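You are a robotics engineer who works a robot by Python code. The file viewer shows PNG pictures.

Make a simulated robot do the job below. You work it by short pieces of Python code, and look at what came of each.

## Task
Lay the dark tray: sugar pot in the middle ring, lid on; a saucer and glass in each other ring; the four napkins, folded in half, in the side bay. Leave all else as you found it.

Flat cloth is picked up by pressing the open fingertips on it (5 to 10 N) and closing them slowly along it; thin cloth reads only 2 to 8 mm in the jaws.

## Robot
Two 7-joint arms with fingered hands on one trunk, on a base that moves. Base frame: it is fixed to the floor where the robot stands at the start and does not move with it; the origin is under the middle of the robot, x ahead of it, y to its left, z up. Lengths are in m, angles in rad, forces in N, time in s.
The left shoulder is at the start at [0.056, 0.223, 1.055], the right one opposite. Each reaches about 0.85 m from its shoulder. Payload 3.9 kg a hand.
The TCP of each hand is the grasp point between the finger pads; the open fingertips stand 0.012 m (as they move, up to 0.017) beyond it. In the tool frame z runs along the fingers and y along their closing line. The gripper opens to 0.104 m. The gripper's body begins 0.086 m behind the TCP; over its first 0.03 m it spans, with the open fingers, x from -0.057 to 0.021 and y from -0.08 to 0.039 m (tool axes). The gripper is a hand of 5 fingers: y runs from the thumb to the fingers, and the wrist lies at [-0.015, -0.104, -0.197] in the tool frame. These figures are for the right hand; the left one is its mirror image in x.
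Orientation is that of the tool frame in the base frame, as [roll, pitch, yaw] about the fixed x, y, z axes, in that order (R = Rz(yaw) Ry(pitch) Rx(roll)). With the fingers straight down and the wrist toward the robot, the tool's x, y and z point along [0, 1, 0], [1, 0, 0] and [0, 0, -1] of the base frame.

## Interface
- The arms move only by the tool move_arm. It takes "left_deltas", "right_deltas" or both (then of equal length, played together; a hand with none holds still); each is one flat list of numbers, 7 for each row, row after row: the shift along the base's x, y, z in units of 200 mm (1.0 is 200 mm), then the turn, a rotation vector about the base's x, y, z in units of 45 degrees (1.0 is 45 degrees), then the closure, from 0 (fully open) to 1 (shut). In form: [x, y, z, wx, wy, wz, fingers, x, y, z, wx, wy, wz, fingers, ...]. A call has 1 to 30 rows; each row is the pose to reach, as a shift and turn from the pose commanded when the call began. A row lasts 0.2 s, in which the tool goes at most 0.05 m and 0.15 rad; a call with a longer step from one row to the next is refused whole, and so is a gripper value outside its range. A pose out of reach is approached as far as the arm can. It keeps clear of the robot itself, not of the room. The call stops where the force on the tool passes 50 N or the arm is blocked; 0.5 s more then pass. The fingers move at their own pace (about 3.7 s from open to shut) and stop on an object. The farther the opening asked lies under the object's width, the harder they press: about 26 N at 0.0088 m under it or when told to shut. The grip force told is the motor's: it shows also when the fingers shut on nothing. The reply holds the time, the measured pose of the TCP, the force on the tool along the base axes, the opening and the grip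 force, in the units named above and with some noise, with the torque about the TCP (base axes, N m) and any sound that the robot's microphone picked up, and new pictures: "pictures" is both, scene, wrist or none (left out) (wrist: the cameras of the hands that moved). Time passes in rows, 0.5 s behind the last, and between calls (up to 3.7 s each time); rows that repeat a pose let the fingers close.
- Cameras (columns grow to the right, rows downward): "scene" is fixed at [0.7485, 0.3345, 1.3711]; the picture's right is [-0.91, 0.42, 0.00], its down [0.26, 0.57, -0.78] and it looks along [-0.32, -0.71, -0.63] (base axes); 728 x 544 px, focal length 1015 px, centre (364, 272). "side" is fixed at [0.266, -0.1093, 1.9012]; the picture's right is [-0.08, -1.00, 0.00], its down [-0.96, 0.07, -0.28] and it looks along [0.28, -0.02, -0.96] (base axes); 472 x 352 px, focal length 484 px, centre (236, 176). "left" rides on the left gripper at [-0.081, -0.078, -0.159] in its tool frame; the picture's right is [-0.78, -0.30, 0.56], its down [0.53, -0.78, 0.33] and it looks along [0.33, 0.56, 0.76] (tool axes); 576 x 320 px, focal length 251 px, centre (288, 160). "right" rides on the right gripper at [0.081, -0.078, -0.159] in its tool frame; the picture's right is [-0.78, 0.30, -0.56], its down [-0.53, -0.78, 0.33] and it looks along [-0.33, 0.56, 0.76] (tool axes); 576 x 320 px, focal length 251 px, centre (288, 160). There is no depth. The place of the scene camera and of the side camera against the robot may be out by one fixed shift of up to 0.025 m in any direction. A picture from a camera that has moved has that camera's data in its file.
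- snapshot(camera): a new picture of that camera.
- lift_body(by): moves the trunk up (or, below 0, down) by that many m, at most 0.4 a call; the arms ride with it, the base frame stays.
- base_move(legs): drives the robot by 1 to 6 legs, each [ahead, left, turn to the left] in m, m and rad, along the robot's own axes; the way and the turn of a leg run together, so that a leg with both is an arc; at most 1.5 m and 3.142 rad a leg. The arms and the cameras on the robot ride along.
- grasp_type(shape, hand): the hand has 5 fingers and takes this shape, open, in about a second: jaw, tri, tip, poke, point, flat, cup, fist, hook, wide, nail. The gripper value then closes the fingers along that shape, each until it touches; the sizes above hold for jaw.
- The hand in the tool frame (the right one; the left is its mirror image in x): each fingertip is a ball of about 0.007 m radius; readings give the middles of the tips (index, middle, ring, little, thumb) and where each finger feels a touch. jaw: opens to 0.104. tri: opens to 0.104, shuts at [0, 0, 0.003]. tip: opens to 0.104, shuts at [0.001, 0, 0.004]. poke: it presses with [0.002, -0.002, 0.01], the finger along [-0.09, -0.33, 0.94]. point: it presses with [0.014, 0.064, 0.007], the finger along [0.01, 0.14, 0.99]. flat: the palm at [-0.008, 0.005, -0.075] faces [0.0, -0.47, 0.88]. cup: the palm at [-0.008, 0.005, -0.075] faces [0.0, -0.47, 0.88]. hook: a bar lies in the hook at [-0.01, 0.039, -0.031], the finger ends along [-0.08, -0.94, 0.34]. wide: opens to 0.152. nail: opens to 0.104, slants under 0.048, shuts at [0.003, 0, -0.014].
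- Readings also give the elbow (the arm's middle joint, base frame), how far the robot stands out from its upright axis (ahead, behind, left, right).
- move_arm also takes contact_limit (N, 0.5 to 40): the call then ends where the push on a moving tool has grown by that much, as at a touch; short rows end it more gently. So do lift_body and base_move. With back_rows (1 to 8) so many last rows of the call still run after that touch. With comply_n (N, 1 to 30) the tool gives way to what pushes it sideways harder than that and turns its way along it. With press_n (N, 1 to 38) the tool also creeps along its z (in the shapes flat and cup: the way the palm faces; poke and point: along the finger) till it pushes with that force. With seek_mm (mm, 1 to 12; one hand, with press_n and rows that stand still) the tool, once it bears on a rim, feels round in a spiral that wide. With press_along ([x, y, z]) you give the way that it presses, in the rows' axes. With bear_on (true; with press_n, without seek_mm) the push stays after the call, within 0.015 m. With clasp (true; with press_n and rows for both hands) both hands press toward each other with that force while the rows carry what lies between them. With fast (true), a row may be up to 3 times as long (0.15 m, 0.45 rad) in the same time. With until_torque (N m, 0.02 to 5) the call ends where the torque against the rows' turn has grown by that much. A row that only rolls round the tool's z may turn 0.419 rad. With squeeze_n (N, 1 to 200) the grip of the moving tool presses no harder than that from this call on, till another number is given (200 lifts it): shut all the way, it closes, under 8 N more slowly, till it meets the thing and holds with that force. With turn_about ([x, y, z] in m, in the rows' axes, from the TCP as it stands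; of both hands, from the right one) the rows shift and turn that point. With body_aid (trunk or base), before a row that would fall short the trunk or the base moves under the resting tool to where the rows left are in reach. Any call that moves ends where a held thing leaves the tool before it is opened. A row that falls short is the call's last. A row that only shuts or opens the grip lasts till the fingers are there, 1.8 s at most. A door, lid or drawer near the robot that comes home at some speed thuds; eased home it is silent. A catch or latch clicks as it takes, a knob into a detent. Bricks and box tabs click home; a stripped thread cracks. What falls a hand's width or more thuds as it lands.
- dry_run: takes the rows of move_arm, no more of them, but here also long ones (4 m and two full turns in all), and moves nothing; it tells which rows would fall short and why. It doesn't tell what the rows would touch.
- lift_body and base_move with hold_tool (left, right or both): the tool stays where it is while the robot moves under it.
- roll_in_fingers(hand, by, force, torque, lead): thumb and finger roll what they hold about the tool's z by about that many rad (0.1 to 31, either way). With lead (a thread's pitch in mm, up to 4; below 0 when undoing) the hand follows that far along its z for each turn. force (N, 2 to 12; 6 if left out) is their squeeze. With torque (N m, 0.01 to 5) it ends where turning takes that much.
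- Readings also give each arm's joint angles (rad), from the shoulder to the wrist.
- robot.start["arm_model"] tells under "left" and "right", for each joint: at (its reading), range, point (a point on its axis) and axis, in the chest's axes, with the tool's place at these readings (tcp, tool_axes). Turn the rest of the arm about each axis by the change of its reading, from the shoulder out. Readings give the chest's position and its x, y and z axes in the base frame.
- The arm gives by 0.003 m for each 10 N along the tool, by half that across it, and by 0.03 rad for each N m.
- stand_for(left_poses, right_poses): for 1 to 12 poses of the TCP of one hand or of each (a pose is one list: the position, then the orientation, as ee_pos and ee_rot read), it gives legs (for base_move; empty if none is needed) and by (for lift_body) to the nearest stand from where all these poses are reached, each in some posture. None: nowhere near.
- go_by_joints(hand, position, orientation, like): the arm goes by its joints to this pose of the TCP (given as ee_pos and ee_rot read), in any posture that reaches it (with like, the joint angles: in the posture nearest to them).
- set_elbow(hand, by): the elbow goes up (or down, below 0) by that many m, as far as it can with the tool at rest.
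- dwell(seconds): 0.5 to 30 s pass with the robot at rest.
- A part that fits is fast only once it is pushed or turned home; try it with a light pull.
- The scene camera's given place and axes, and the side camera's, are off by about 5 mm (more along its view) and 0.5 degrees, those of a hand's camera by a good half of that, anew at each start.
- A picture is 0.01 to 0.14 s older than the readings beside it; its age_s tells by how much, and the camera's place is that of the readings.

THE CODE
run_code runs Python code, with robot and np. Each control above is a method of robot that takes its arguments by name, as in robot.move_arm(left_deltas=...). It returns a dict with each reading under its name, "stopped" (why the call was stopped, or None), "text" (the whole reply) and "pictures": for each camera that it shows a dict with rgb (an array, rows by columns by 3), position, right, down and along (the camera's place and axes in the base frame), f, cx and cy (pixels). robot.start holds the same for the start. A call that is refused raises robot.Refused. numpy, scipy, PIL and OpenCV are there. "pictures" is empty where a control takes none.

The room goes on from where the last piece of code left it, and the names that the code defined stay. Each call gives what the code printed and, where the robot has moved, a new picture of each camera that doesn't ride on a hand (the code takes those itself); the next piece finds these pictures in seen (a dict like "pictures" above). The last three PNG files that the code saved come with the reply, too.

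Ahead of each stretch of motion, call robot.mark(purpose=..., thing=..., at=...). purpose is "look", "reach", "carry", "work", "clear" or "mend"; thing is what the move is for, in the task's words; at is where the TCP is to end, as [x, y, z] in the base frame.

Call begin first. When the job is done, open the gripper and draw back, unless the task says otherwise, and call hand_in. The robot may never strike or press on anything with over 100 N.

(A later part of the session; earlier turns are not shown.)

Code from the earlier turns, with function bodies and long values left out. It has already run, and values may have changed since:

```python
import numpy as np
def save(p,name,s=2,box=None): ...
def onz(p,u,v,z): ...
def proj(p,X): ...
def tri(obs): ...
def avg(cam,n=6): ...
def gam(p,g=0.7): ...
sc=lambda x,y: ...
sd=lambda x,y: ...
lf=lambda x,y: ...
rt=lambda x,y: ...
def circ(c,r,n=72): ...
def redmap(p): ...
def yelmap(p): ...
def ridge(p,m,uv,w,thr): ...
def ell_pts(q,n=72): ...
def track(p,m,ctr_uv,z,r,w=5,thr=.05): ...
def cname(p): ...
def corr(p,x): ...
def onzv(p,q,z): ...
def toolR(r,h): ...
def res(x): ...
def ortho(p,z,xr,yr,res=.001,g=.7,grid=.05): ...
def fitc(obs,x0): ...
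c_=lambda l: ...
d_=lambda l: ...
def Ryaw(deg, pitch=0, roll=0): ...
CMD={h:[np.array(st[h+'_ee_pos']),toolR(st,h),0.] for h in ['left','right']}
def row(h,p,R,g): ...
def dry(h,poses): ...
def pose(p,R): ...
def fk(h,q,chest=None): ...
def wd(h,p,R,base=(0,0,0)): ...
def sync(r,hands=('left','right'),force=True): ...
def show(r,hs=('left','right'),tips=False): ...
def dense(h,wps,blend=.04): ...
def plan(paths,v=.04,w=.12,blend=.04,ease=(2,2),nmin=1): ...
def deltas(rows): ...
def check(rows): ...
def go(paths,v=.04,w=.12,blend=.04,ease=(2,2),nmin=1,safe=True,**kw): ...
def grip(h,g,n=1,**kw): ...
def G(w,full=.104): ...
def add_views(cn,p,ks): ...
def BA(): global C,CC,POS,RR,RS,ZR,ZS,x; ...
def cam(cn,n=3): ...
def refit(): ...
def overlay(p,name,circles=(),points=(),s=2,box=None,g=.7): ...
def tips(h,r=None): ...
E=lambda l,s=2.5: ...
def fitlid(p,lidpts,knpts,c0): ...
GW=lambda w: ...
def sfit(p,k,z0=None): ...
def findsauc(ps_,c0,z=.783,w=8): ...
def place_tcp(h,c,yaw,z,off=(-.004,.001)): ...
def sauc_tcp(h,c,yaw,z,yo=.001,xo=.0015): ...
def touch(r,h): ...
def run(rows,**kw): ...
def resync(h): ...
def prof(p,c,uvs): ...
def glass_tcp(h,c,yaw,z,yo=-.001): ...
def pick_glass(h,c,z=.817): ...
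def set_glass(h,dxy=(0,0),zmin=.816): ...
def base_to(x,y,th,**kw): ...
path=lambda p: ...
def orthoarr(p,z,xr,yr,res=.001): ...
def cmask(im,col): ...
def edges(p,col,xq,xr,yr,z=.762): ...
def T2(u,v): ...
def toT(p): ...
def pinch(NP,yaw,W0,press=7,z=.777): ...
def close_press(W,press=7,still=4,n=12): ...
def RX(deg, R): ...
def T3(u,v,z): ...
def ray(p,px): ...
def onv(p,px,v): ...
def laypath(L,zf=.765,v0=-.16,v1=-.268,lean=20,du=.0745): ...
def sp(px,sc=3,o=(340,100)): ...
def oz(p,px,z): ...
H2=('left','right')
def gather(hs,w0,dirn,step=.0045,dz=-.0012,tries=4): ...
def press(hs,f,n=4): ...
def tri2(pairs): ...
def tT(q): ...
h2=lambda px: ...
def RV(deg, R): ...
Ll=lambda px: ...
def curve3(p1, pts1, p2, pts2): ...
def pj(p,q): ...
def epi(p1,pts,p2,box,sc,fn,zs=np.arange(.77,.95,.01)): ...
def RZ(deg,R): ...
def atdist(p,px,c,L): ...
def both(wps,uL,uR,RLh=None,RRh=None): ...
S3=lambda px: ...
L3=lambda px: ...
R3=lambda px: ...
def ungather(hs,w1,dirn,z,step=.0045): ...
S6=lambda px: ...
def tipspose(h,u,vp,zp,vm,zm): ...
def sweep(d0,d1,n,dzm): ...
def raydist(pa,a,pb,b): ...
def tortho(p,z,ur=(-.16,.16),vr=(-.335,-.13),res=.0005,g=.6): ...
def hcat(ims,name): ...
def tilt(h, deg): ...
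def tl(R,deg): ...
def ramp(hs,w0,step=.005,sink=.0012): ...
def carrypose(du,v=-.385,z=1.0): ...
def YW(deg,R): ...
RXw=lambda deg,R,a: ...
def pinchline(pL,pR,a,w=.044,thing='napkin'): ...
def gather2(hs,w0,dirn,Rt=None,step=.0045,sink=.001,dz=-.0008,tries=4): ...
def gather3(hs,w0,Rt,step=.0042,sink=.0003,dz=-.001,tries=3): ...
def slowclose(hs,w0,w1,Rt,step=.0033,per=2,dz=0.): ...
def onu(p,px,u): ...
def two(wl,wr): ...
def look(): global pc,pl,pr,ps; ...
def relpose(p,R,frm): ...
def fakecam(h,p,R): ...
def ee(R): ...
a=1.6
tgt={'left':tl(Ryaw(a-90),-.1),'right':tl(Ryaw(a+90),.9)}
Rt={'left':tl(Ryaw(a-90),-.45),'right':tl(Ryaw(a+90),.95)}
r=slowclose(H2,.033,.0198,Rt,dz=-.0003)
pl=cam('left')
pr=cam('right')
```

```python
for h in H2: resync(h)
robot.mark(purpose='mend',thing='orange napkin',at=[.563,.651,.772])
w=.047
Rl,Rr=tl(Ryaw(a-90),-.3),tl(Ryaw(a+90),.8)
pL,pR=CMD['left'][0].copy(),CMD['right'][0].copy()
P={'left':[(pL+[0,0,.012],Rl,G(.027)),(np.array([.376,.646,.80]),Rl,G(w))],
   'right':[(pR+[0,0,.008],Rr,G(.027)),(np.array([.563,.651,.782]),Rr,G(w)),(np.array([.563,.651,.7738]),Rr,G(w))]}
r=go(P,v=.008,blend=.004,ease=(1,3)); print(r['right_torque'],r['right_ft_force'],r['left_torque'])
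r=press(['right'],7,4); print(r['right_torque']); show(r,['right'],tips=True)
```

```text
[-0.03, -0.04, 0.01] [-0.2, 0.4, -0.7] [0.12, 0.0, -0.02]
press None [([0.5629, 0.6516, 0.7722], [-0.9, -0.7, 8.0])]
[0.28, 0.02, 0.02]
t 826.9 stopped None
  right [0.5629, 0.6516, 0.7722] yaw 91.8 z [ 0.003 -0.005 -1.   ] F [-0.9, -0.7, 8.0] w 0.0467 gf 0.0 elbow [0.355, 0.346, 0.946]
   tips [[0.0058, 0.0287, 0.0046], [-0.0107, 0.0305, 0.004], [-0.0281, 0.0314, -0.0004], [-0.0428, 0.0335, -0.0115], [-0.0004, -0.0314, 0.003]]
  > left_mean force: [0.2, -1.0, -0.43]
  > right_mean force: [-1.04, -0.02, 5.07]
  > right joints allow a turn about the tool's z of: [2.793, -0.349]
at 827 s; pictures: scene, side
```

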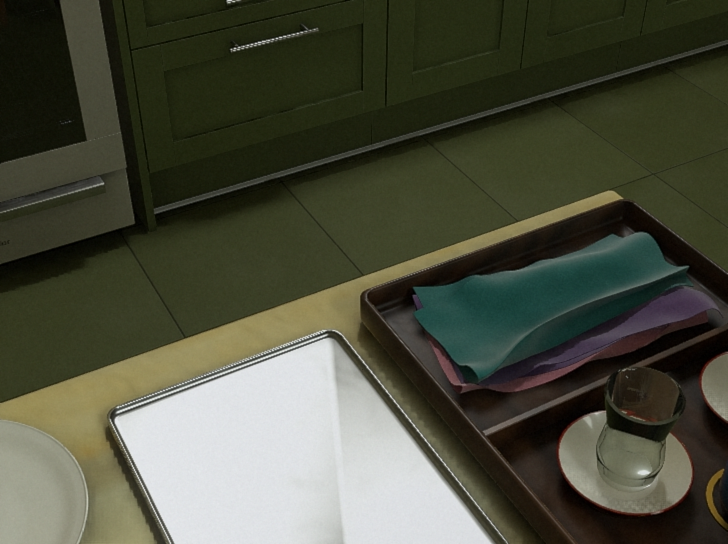

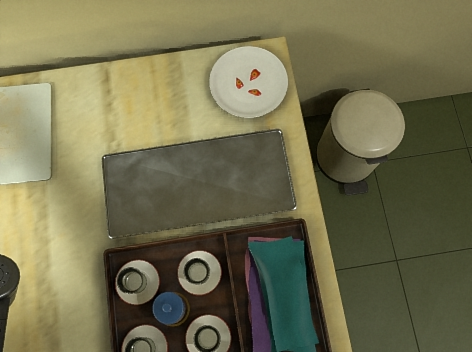

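```python
robot.mark(purpose='work',thing='orange napkin',at=[.563,.651,.772])
def lev(h,t,f=7):
    R=tl(Ryaw(a+(90 if h=='right' else -90)),t)
    r=run({h:[(CMD[h][0],R,CMD[h][2])]*3},press_n=f); print(h,t,r[h+'_torque'],r[h+'_ft_force'],r[h+'_ee_pos']); show(r,[h],tips=True); return r
r=lev('right',-.15)
```

```text
right -0.15 [-0.09, -0.07, -0.02] [-0.6, -0.2, 7.7] [0.563, 0.6518, 0.7722]
t 828.0 stopped None
  right [0.563, 0.6518, 0.7722] yaw 91.9 z [ 0.007  0.002 -1.   ] F [-0.6, -0.2, 7.7] w 0.0475 gf 0.0 elbow [0.355, 0.344, 0.945]
   tips [[0.007, 0.0333, 0.0037], [-0.0107, 0.0305, 0.004], [-0.0281, 0.0314, -0.0004], [-0.0428, 0.0335, -0.0115], [-0.0004, -0.0314, 0.003]]
  > left_mean force: [0.18, -1.08, -0.53]
  > right_mean force: [-0.93, -0.51, 7.76]
  > right joints allow a turn about the tool's z of: [2.793, -0.349]
at 828 s; pictures: scene, side
```

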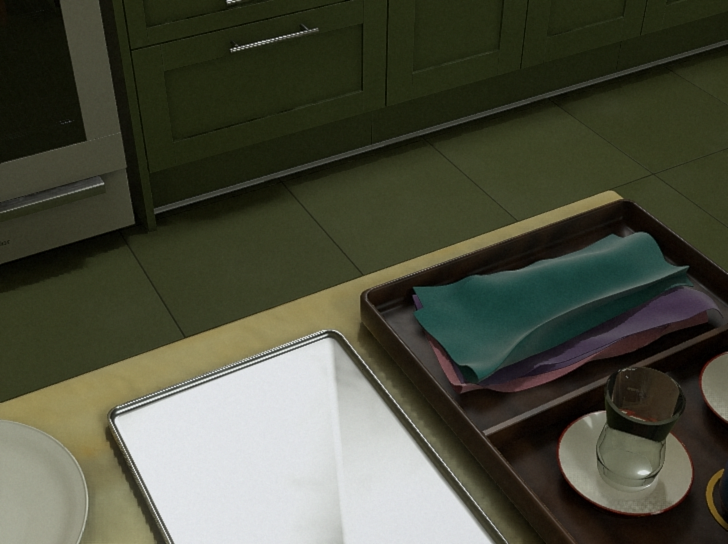

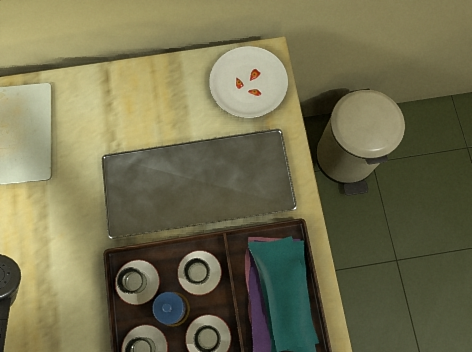

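```python
r=slowclose(['right'],.047,.0305,{'right':tl(Ryaw(a+90),-.15)}); show(r,['right'],tips=True)
def look2(xr=(.30,.68),yr=(.47,.82)):
    global pl,pr
    pl=cam('left'); pr=cam('right')
    save(gam(pl,.8),'a.png',2); save(gam(pr,.6),'b.png',2)
    hcat([ortho(pl,.762,xr,yr,.0006),ortho(pr,.762,xr,yr,.0006)],'c.png')
look2()
```

```text
close None [(0.0285, 1.1, [-0.7, 2.8, 6.3], [0.23, -0.04, -0.05])]
t 830.8 stopped None
  right [0.563, 0.6534, 0.7718] yaw 91.9 z [ 0.005  0.013 -1.   ] F [-0.7, 2.8, 6.3] w 0.0285 gf 1.1 elbow [0.354, 0.344, 0.944]
   tips [[0.0062, 0.0251, 0.0036], [-0.0107, 0.0219, 0.003], [-0.0279, 0.018, -0.0001], [-0.043, 0.0205, -0.0119], [0.0003, -0.0165, 0.0019]]
  > right joints allow a turn about the tool's z of: [2.793, -0.349]
at 831 s; pictures: scene, side, a.png, b.png, c.png
```

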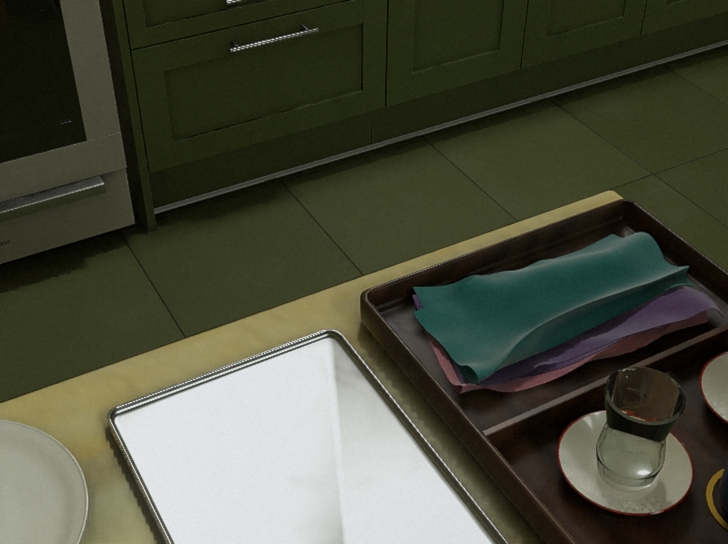

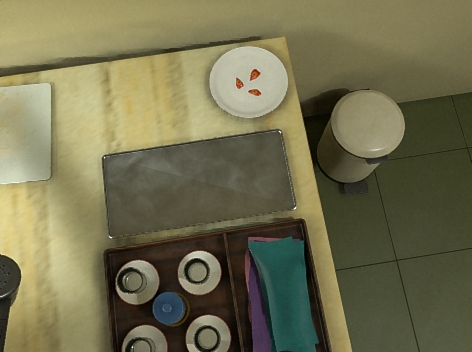

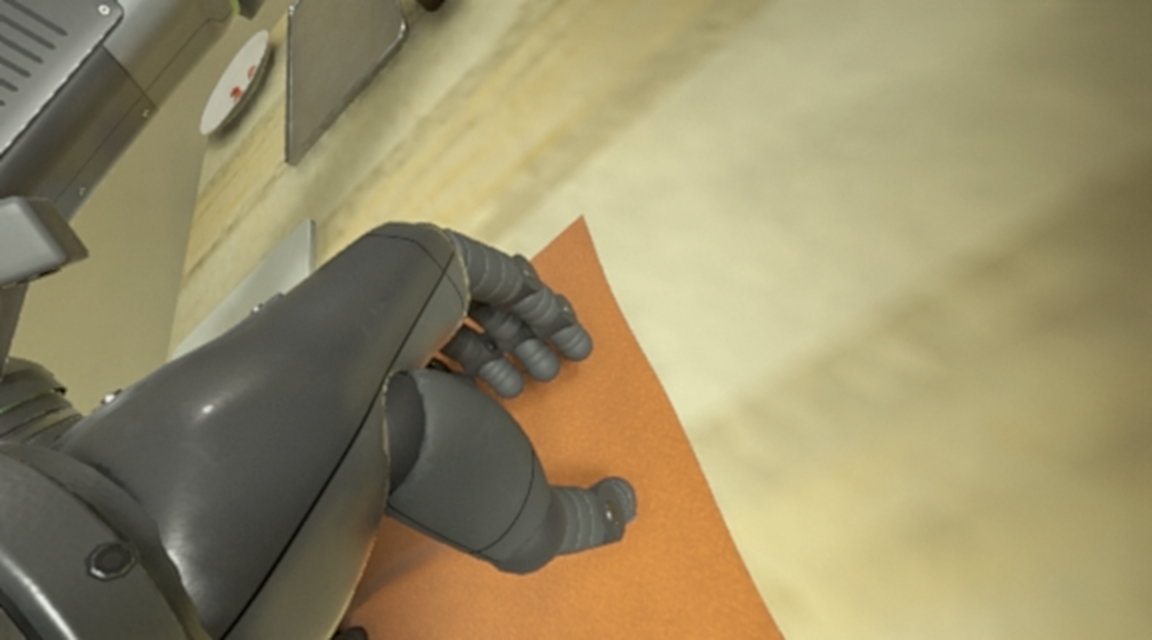

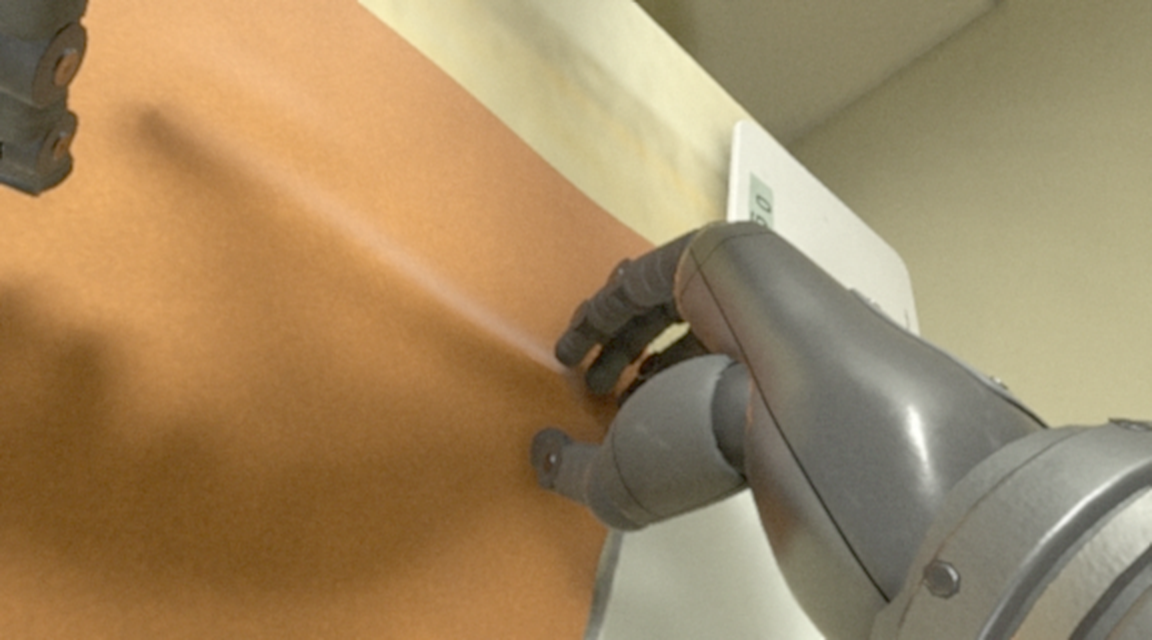

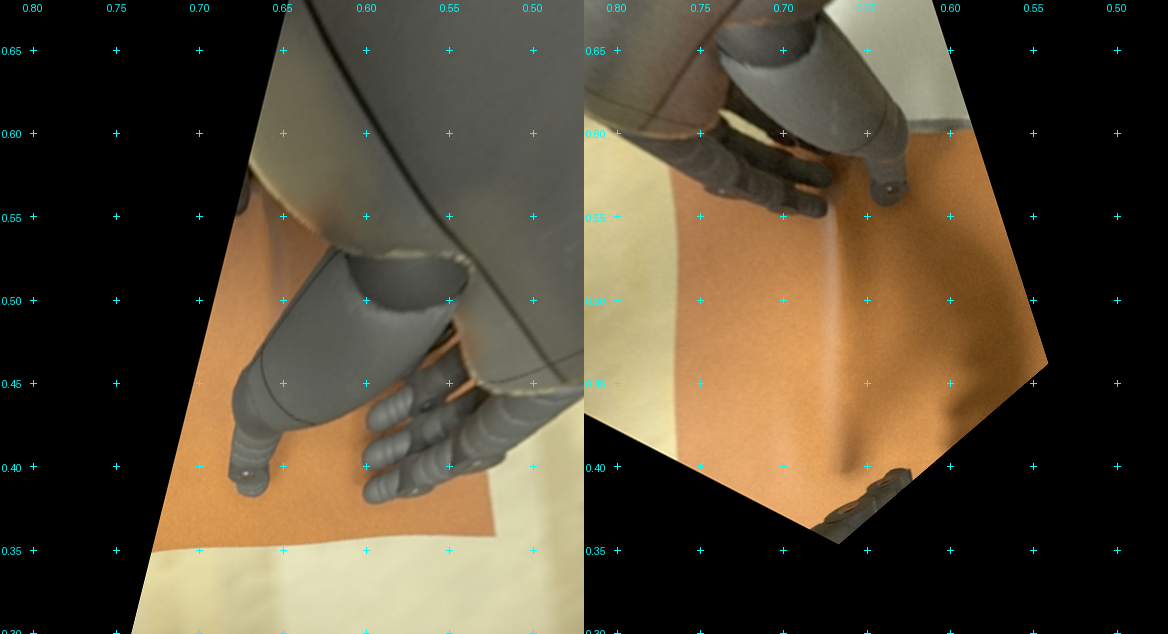

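```python
R1,R2=tl(Ryaw(a+90),-1.6),tl(Ryaw(a+90),-2.6)
ws=[.0305]+list(np.repeat([.027,.0235,.02,.0165,.013],2))+[.009,.004,0,0,0]; N=len(ws)
r=run({'right':[(CMD['right'][0]+[.00004*(i+1),.00015*(i+1),0],R1 if i<3 else R2,G(x)) for i,x in enumerate(ws)]}); show(r,['right'],tips=True); print(r['right_torque'])
look2()
```

```text
t 834.6 stopped None
  right [0.5637, 0.6543, 0.7708] yaw 91.7 z [ 0.     0.053 -0.999] F [-0.3, 1.9, 4.7] w 0.008 gf 26.1 elbow [0.352, 0.34, 0.939]
   tips [[0.0051, 0.0114, 0.003], [-0.0106, 0.0094, 0.0027], [-0.0281, 0.008, 0.0001], [-0.0428, 0.0092, -0.0135], [0.002, -0.0014, -0.0009]]
  > right joints allow a turn about the tool's z of: [2.793, -0.349]
[0.04, 0.01, -0.01]
at 835 s; pictures: scene, side, a.png, b.png, c.png
```

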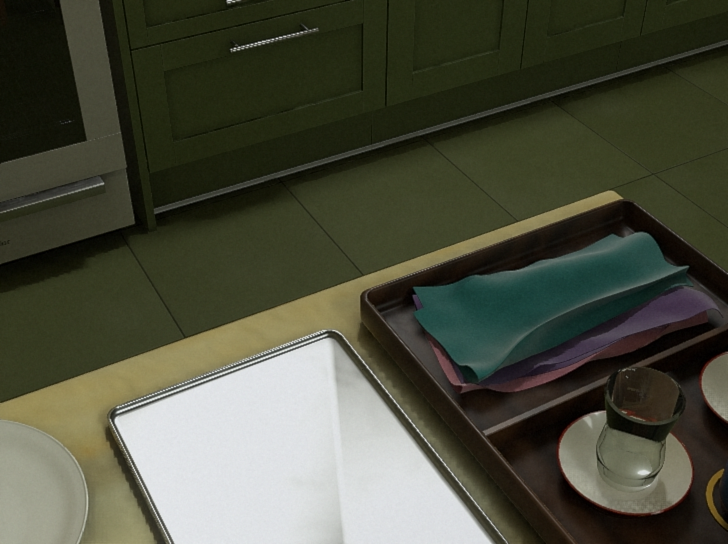

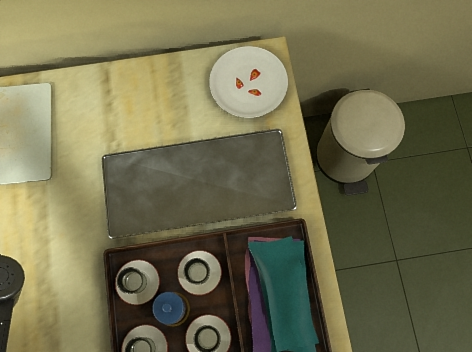

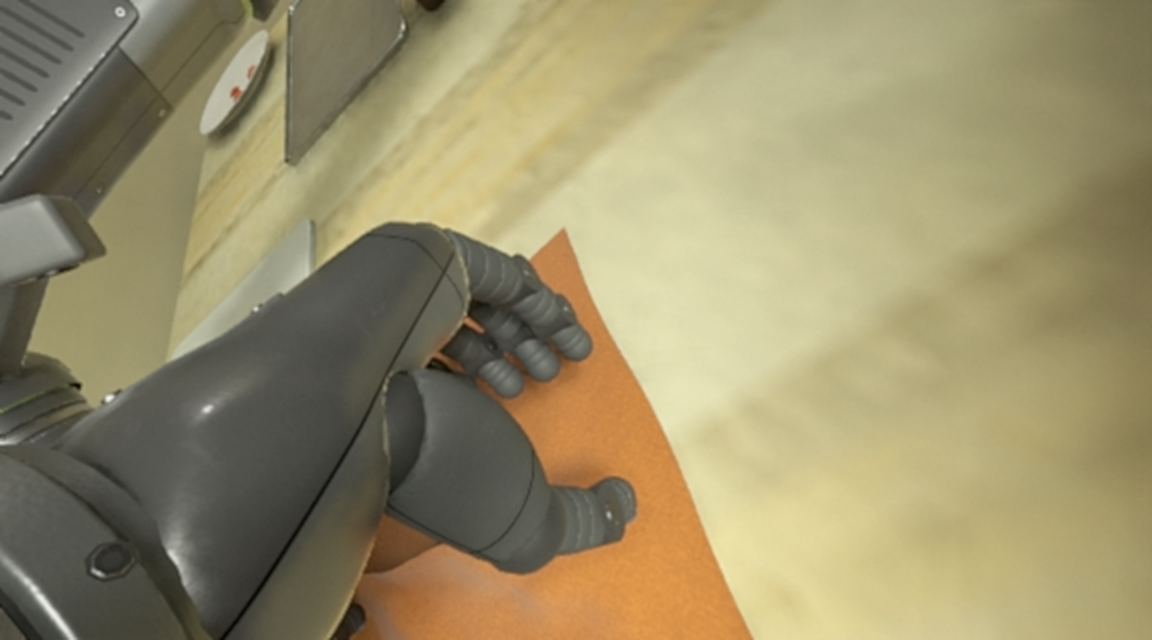

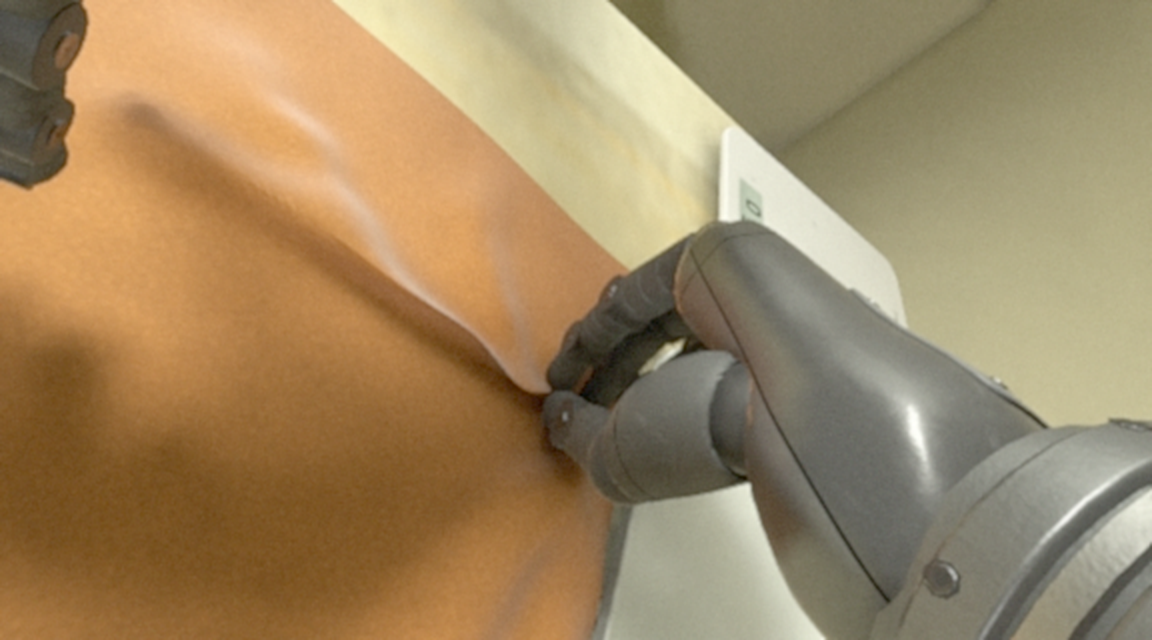

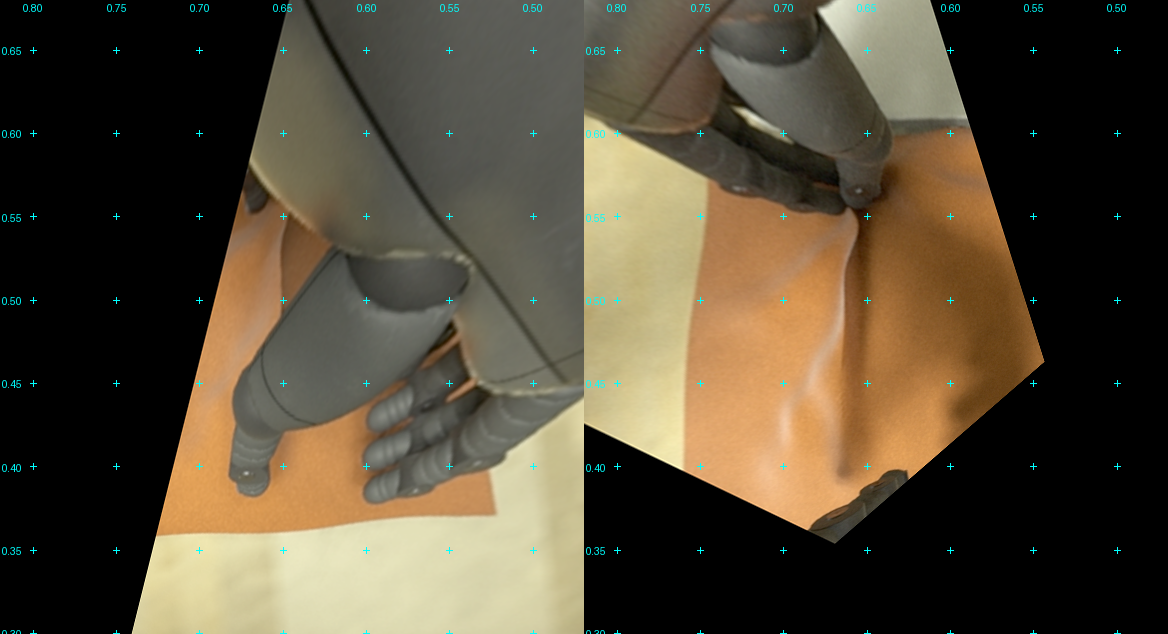

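```python
robot.mark(purpose='reach',thing='orange napkin',at=[.386,.648,.772])
resync('left')
r=go({'left':[(np.array([.386,.648,.7738]),tl(Ryaw(a-90),-.3),G(w))]},v=.012,ease=(1,3)); print(r['left_torque'],r['left_ft_force'])
r=press(['left'],7,4); print(r['left_torque']); show(r,['left'],tips=True)
```

```text
[0.11, 0.04, -0.04] [0.4, -1.2, -0.6]
press None [([0.386, 0.6477, 0.772], [-0.2, 0.5, 7.9])]
[0.14, 0.03, -0.01]
t 837.0 stopped None
  left [0.386, 0.6477, 0.772] yaw -88.2 z [ 0.003 -0.008 -1.   ] F [-0.2, 0.5, 7.9] w 0.0464 gf 0.0 elbow [0.198, 0.983, 0.975]
   tips [[-0.0057, 0.0296, 0.0043], [0.0109, 0.0308, 0.0044], [0.0286, 0.0314, -0.0008], [0.0421, 0.0333, -0.012], [-0.0001, -0.032, 0.0032]]
  > left_mean force: [-0.22, -0.13, 5.99]
  > left_touch: [-, -, -, -, [-0.0035, -0.036, 0.0125]]
  > right_mean force: [1.32, 1.34, 5.18]
  > left joints allow a turn about the tool's z of: [2.618, -3.142]
at 837 s; pictures: scene, side
```

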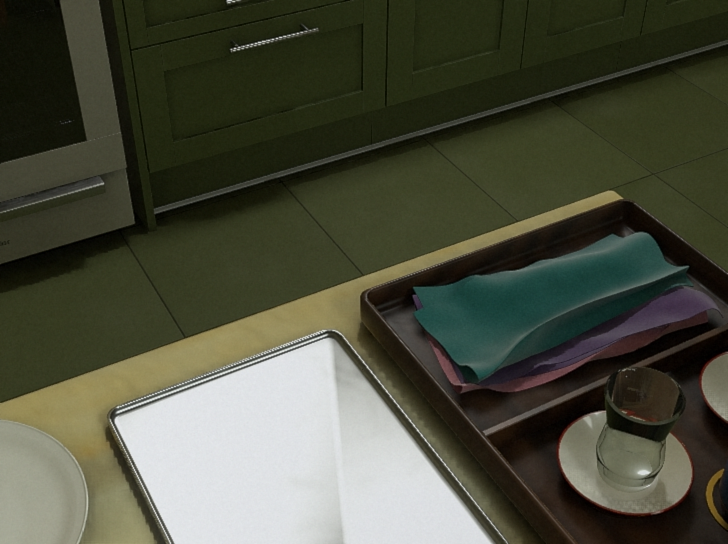

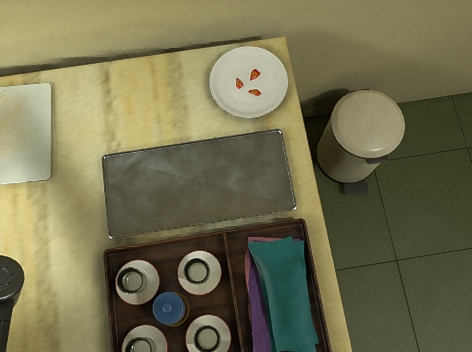

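```python
robot.mark(purpose='work',thing='orange napkin',at=[.386,.648,.772])
ws=list(np.repeat([.0437,.0404,.0371,.0338,.0305],2)); ts=np.linspace(-.5,-1.1,len(ws))
r=run({'left':[(CMD['left'][0]+[-.00004*(i+1),0,0],tl(Ryaw(a-90),t),G(x)) for i,(x,t) in enumerate(zip(ws,ts))]}); show(r,['left'],tips=True); print(r['left_torque'])
look2()
```

```text
t 839.5 stopped None
  left [0.3856, 0.6468, 0.7708] yaw -88.2 z [ 0.001 -0.025 -1.   ] F [0.7, -2.3, 4.9] w 0.0251 gf 2.6 elbow [0.196, 0.984, 0.973]
   tips [[-0.0049, 0.0167, 0.0036], [0.0117, 0.0201, 0.0028], [0.0276, 0.0172, -0.0007], [0.0413, 0.0184, -0.0122], [-0.0011, -0.0106, 0.0008]]
  > left joints allow a turn about the tool's z of: [2.618, -3.142]
[-0.02, 0.01, 0.02]
at 843 s; pictures: scene, side, a.png, b.png, c.png
```

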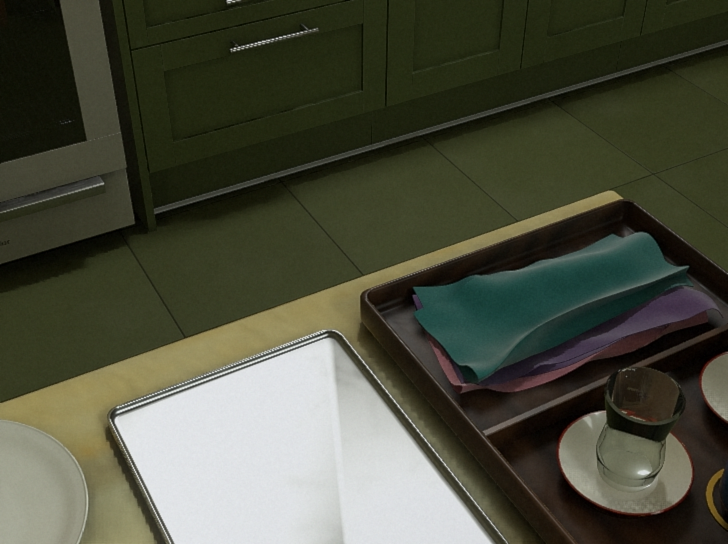

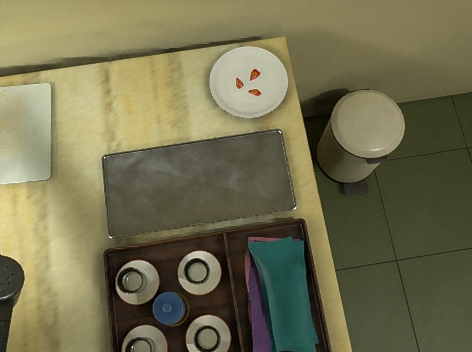

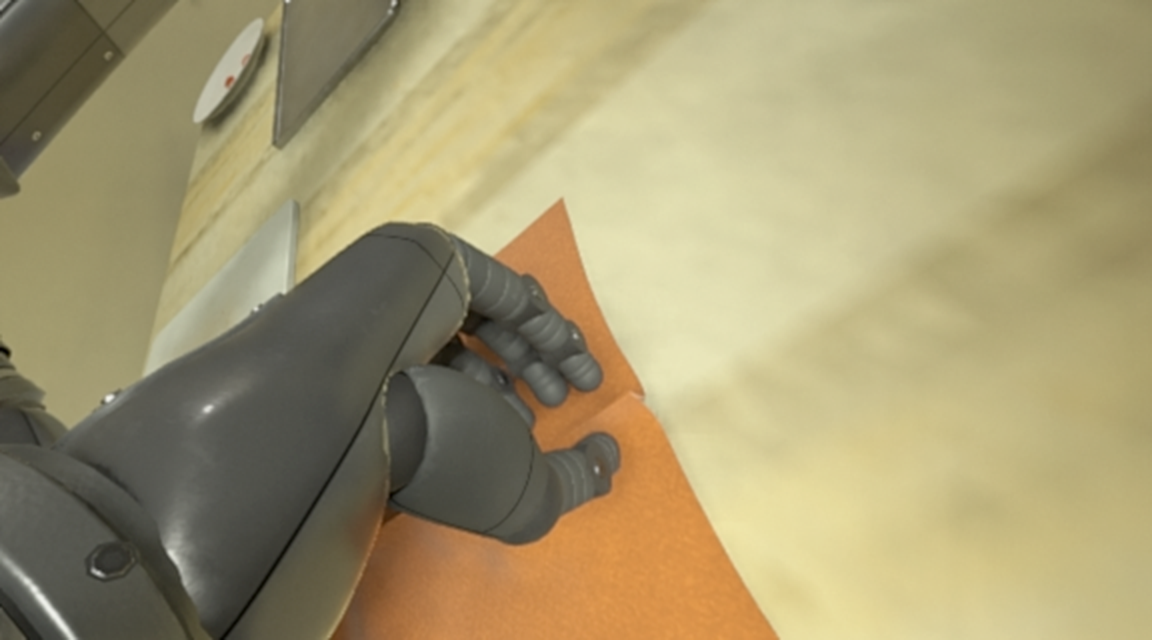

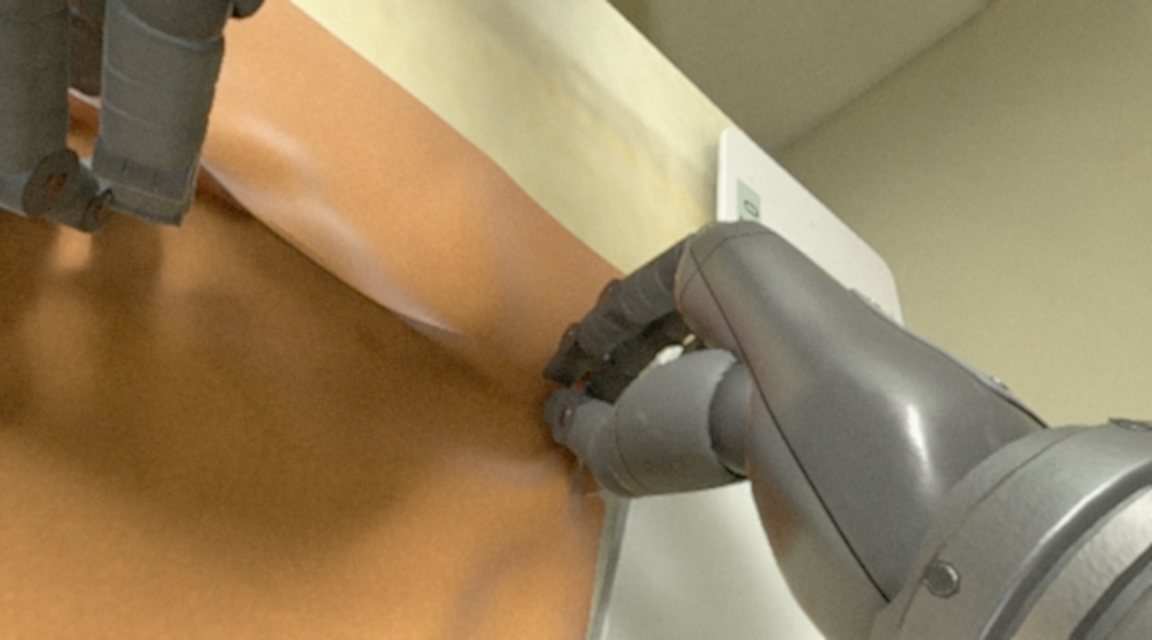

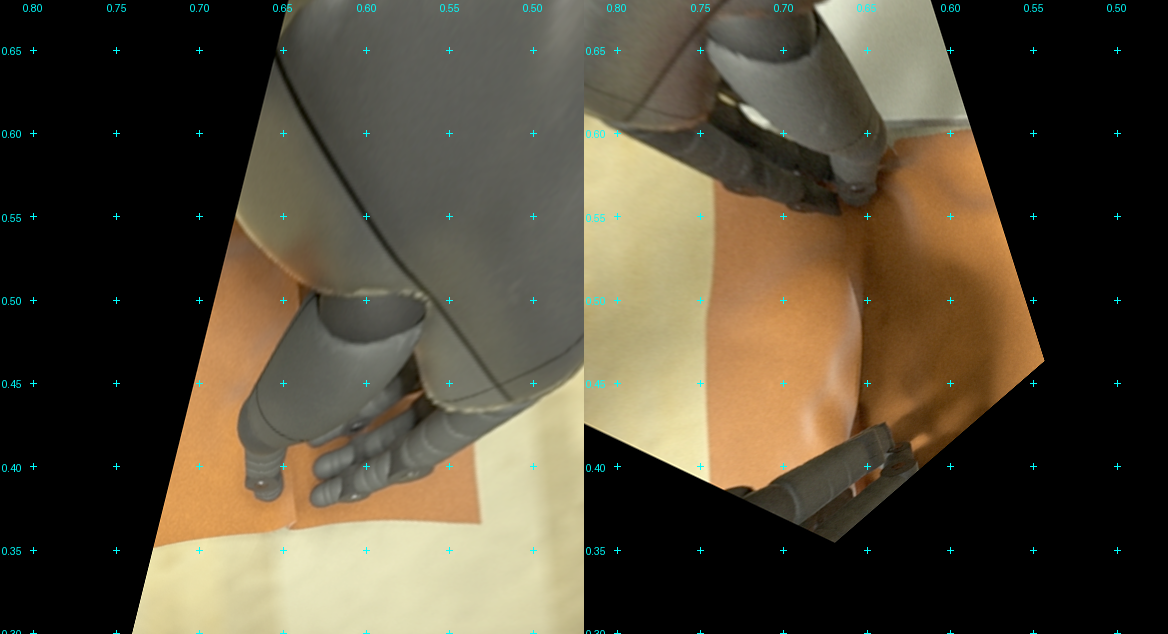

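```python
show(r,['right'],tips=True)
look2()
save(gam(pr,.5),'a.png',5,(200,130,380,290))
```

```text
t 839.5 stopped None
  right [0.5643, 0.6541, 0.7714] yaw 91.7 z [ 0.003  0.053 -0.999] F [1.0, 1.2, 5.3] w 0.0046 gf 25.9 elbow [0.353, 0.341, 0.939]
   tips [[0.0087, 0.0132, 0.0043], [-0.0109, 0.0072, 0.003], [-0.0275, 0.0053, -0.0002], [-0.0424, 0.0073, -0.0132], [0.0019, -0.0015, 0.0002]]
  > left joints allow a turn about the tool's z of: [2.618, -3.142]
at 844 s; pictures: b.png, c.png, a.png
```

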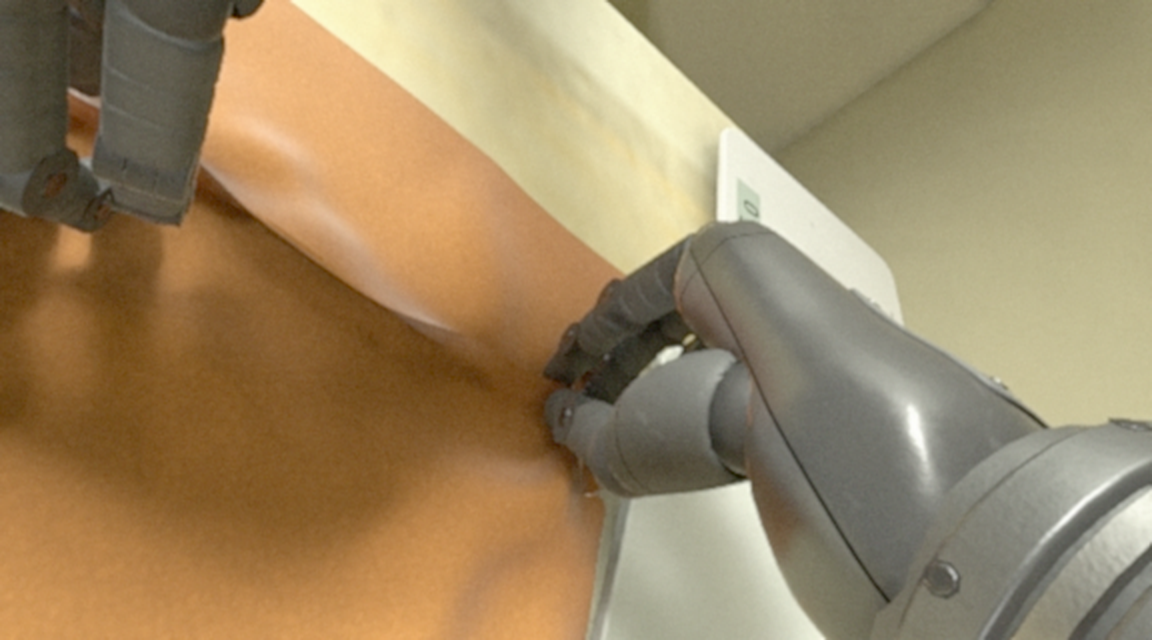

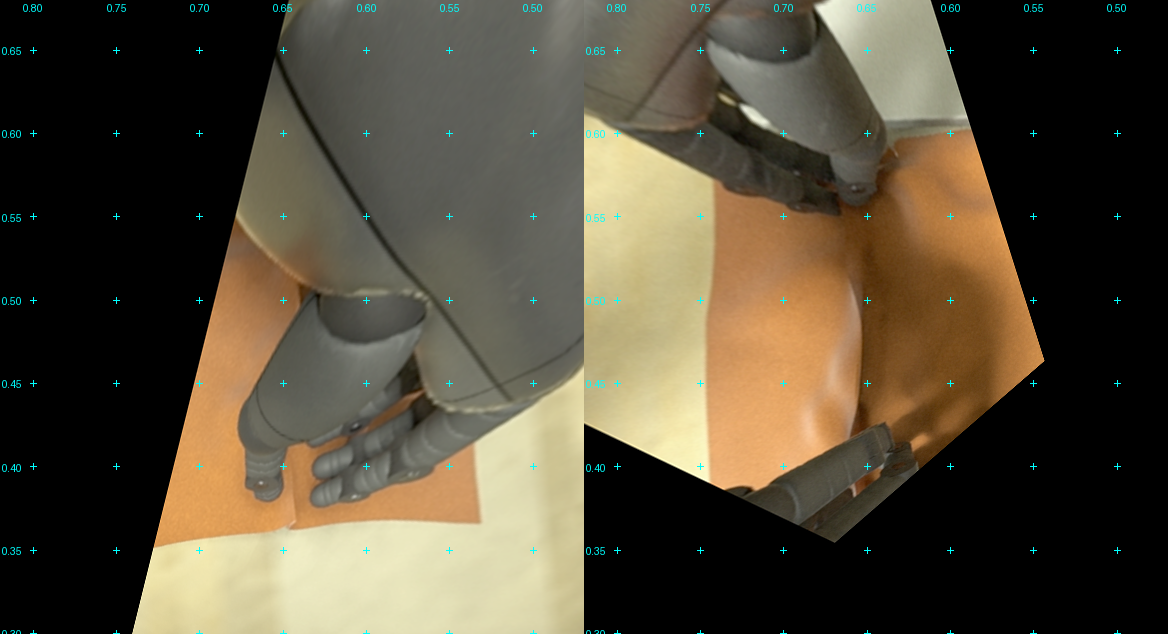

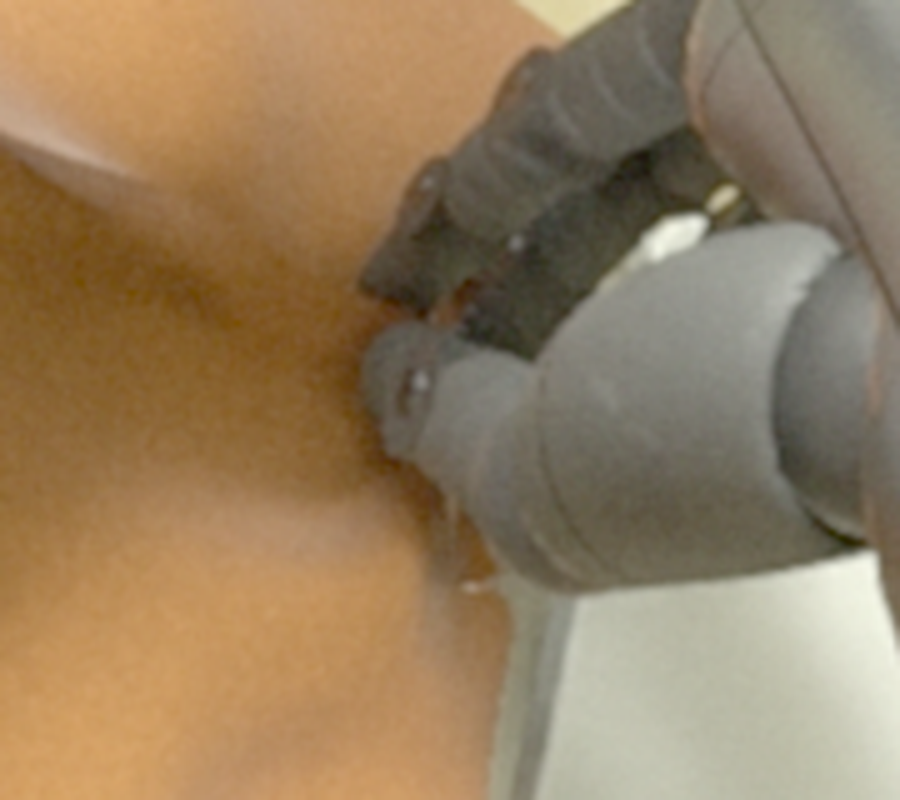

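```python
ws=list(np.repeat([.022,.0185,.015],2))+[.011,.006,0,0,0]
r=run({'left':[(CMD['left'][0]+[-.00004*(i+1),.0002*(i+1),0],tl(Ryaw(a-90),-1.2),G(x)) for i,x in enumerate(ws)]}); show(r,tips=True)
if not r['stopped']:
    robot.mark(purpose='carry',thing='orange napkin',at=[.55,.65,.92])
    for h in H2: CMD[h][0]=np.array(r[h+'_ee_pos'])-[0,0,.0016]
    P={'left':[(np.array([.381,.648,.81]),Ryaw(a-90),1)],'right':[(np.array([.560,.651,.81]),Ryaw(a+90),1)]}
    r=go(P,v=.008,ease=(3,2)); show(r,tips=True)
look2()
```

```text
t 846.8 stopped None
  left [0.3849, 0.6496, 0.7717] yaw -88.2 z [ 0.001 -0.023 -1.   ] F [-0.3, -1.2, 4.9] w 0.0065 gf 25.6 elbow [0.195, 0.986, 0.973]
   tips [[-0.0056, 0.012, 0.0034], [0.0109, 0.0102, 0.0028], [0.0277, 0.0056, 0.0008], [0.0418, 0.0085, -0.0124], [-0.0008, -0.0009, -0.0012]]
  right [0.5642, 0.6543, 0.7718] yaw 91.7 z [ 0.003  0.053 -0.999] F [1.2, 1.2, 5.3] w 0.0034 gf 26.0 elbow [0.353, 0.341, 0.939]
   tips [[0.0073, 0.013, 0.0041], [-0.0109, 0.0072, 0.003], [-0.0283, 0.0036, 0.0004], [-0.0424, 0.0073, -0.0132], [0.0007, -0.0013, -0.001]]
  > left joints allow a turn about the tool's z of: [2.618, -3.142]
t 848.8 stopped None
  left [0.3809, 0.6487, 0.8079] yaw -88.7 z [-0.002 -0.002 -1.   ] F [1.1, -0.8, -0.6] w 0.0053 gf 25.8 elbow [0.199, 0.987, 0.991]
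   tips [[-0.0066, 0.0118, 0.0042], [0.0113, 0.0083, 0.003], [0.0279, 0.0049, 0.0003], [0.0414, 0.0069, -0.0119], [-0.002, -0.0008, -0.0006]]
  right [0.5593, 0.6501, 0.8079] yaw 91.7 z [ 0.002  0.006 -1.   ] F [-1.0, 0.3, -0.9] w 0.003 gf 26.2 elbow [0.359, 0.337, 0.957]
   tips [[0.0069, 0.0119, 0.0036], [-0.0106, 0.0059, 0.0013], [-0.0283, 0.0036, 0.0004], [-0.0424, 0.0073, -0.0132], [0.0013, -0.001, 0.0]]
  > left joints allow a turn about the tool's z of: [2.618, -3.142]
  > right joints allow a turn about the tool's z of: [2.793, -0.524]
at 849 s; pictures: scene, side, a.png, b.png, c.png
```

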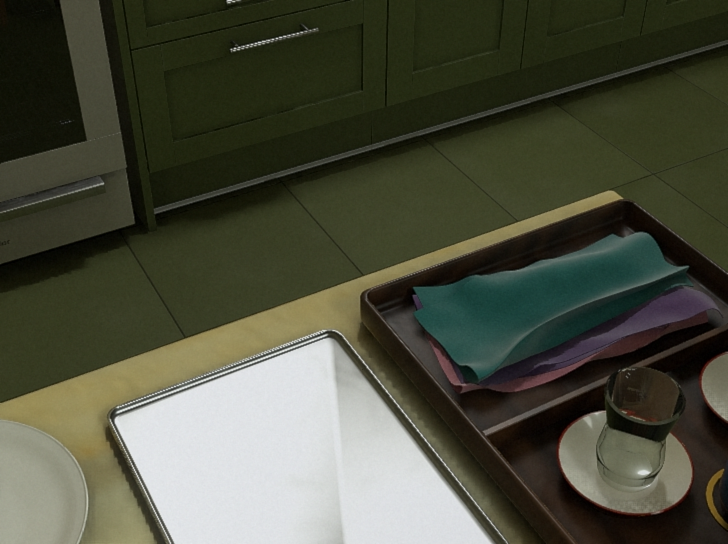

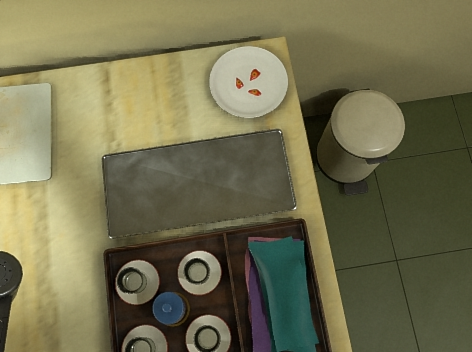

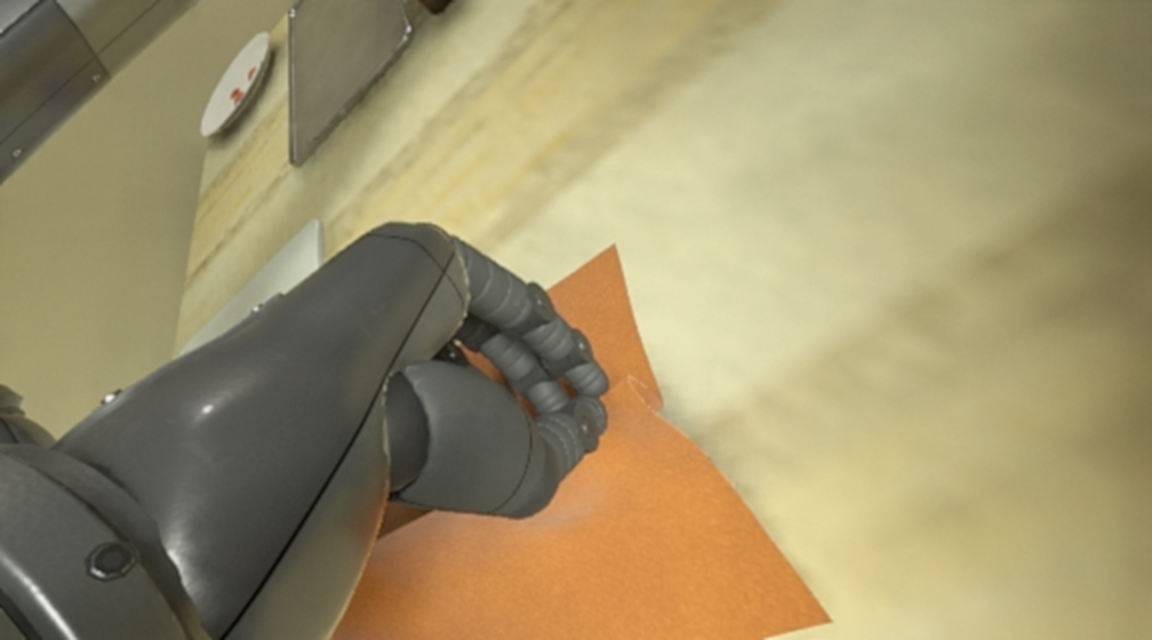

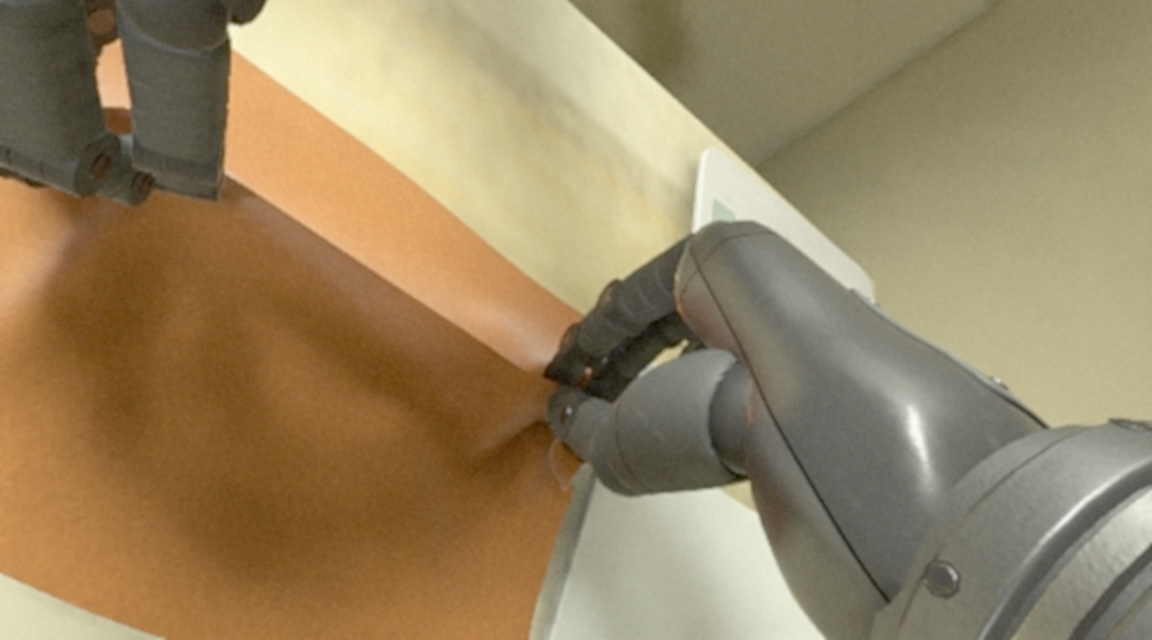

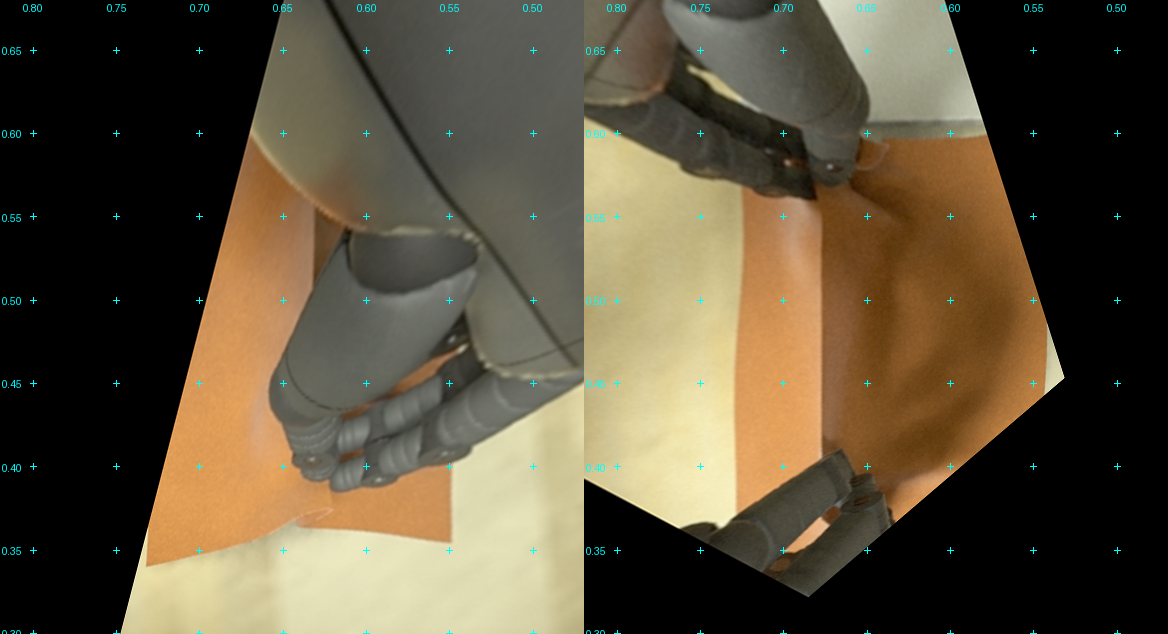

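```python
for h in H2: resync(h)
robot.mark(purpose='carry',thing='orange napkin',at=[float(x) for x in T3(.088,-.385,1.0)])
cp=carrypose(.088)
P={'left':[(np.array([.376,.646,.87]),Ryaw(a-90),1),(np.array([.36,.635,.94]),Ryaw(a-90+2),1)],
   'right':[(np.array([.552,.649,.87]),Ryaw(a+90),1),(np.array([.5357,.644,.94]),Ryaw(a+90+2),1)]}
r=go(P,v=.014,ease=(3,2),blend=.03); show(r)
pl=cam('left'); pr=cam('right')
save(gam(pl,.8),'a.png',2); save(gam(pr,.6),'b.png',2)
```

```text
t 852.0 stopped None
  left [0.36, 0.6348, 0.9401] yaw -86.1 z [-0.     0.002 -1.   ] F [0.7, -0.8, -0.5] w 0.0038 gf 25.6 elbow [0.209, 0.986, 1.062]
  right [0.5361, 0.6439, 0.9398] yaw 93.5 z [-0.004 -0.004 -1.   ] F [-0.9, 0.2, -0.9] w 0.003 gf 25.7 elbow [0.372, 0.331, 1.019]
  > left joints allow a turn about the tool's z of: [2.618, -3.665]
  > right joints allow a turn about the tool's z of: [2.967, -0.698]
at 853 s; pictures: scene, side, a.png, b.png
```

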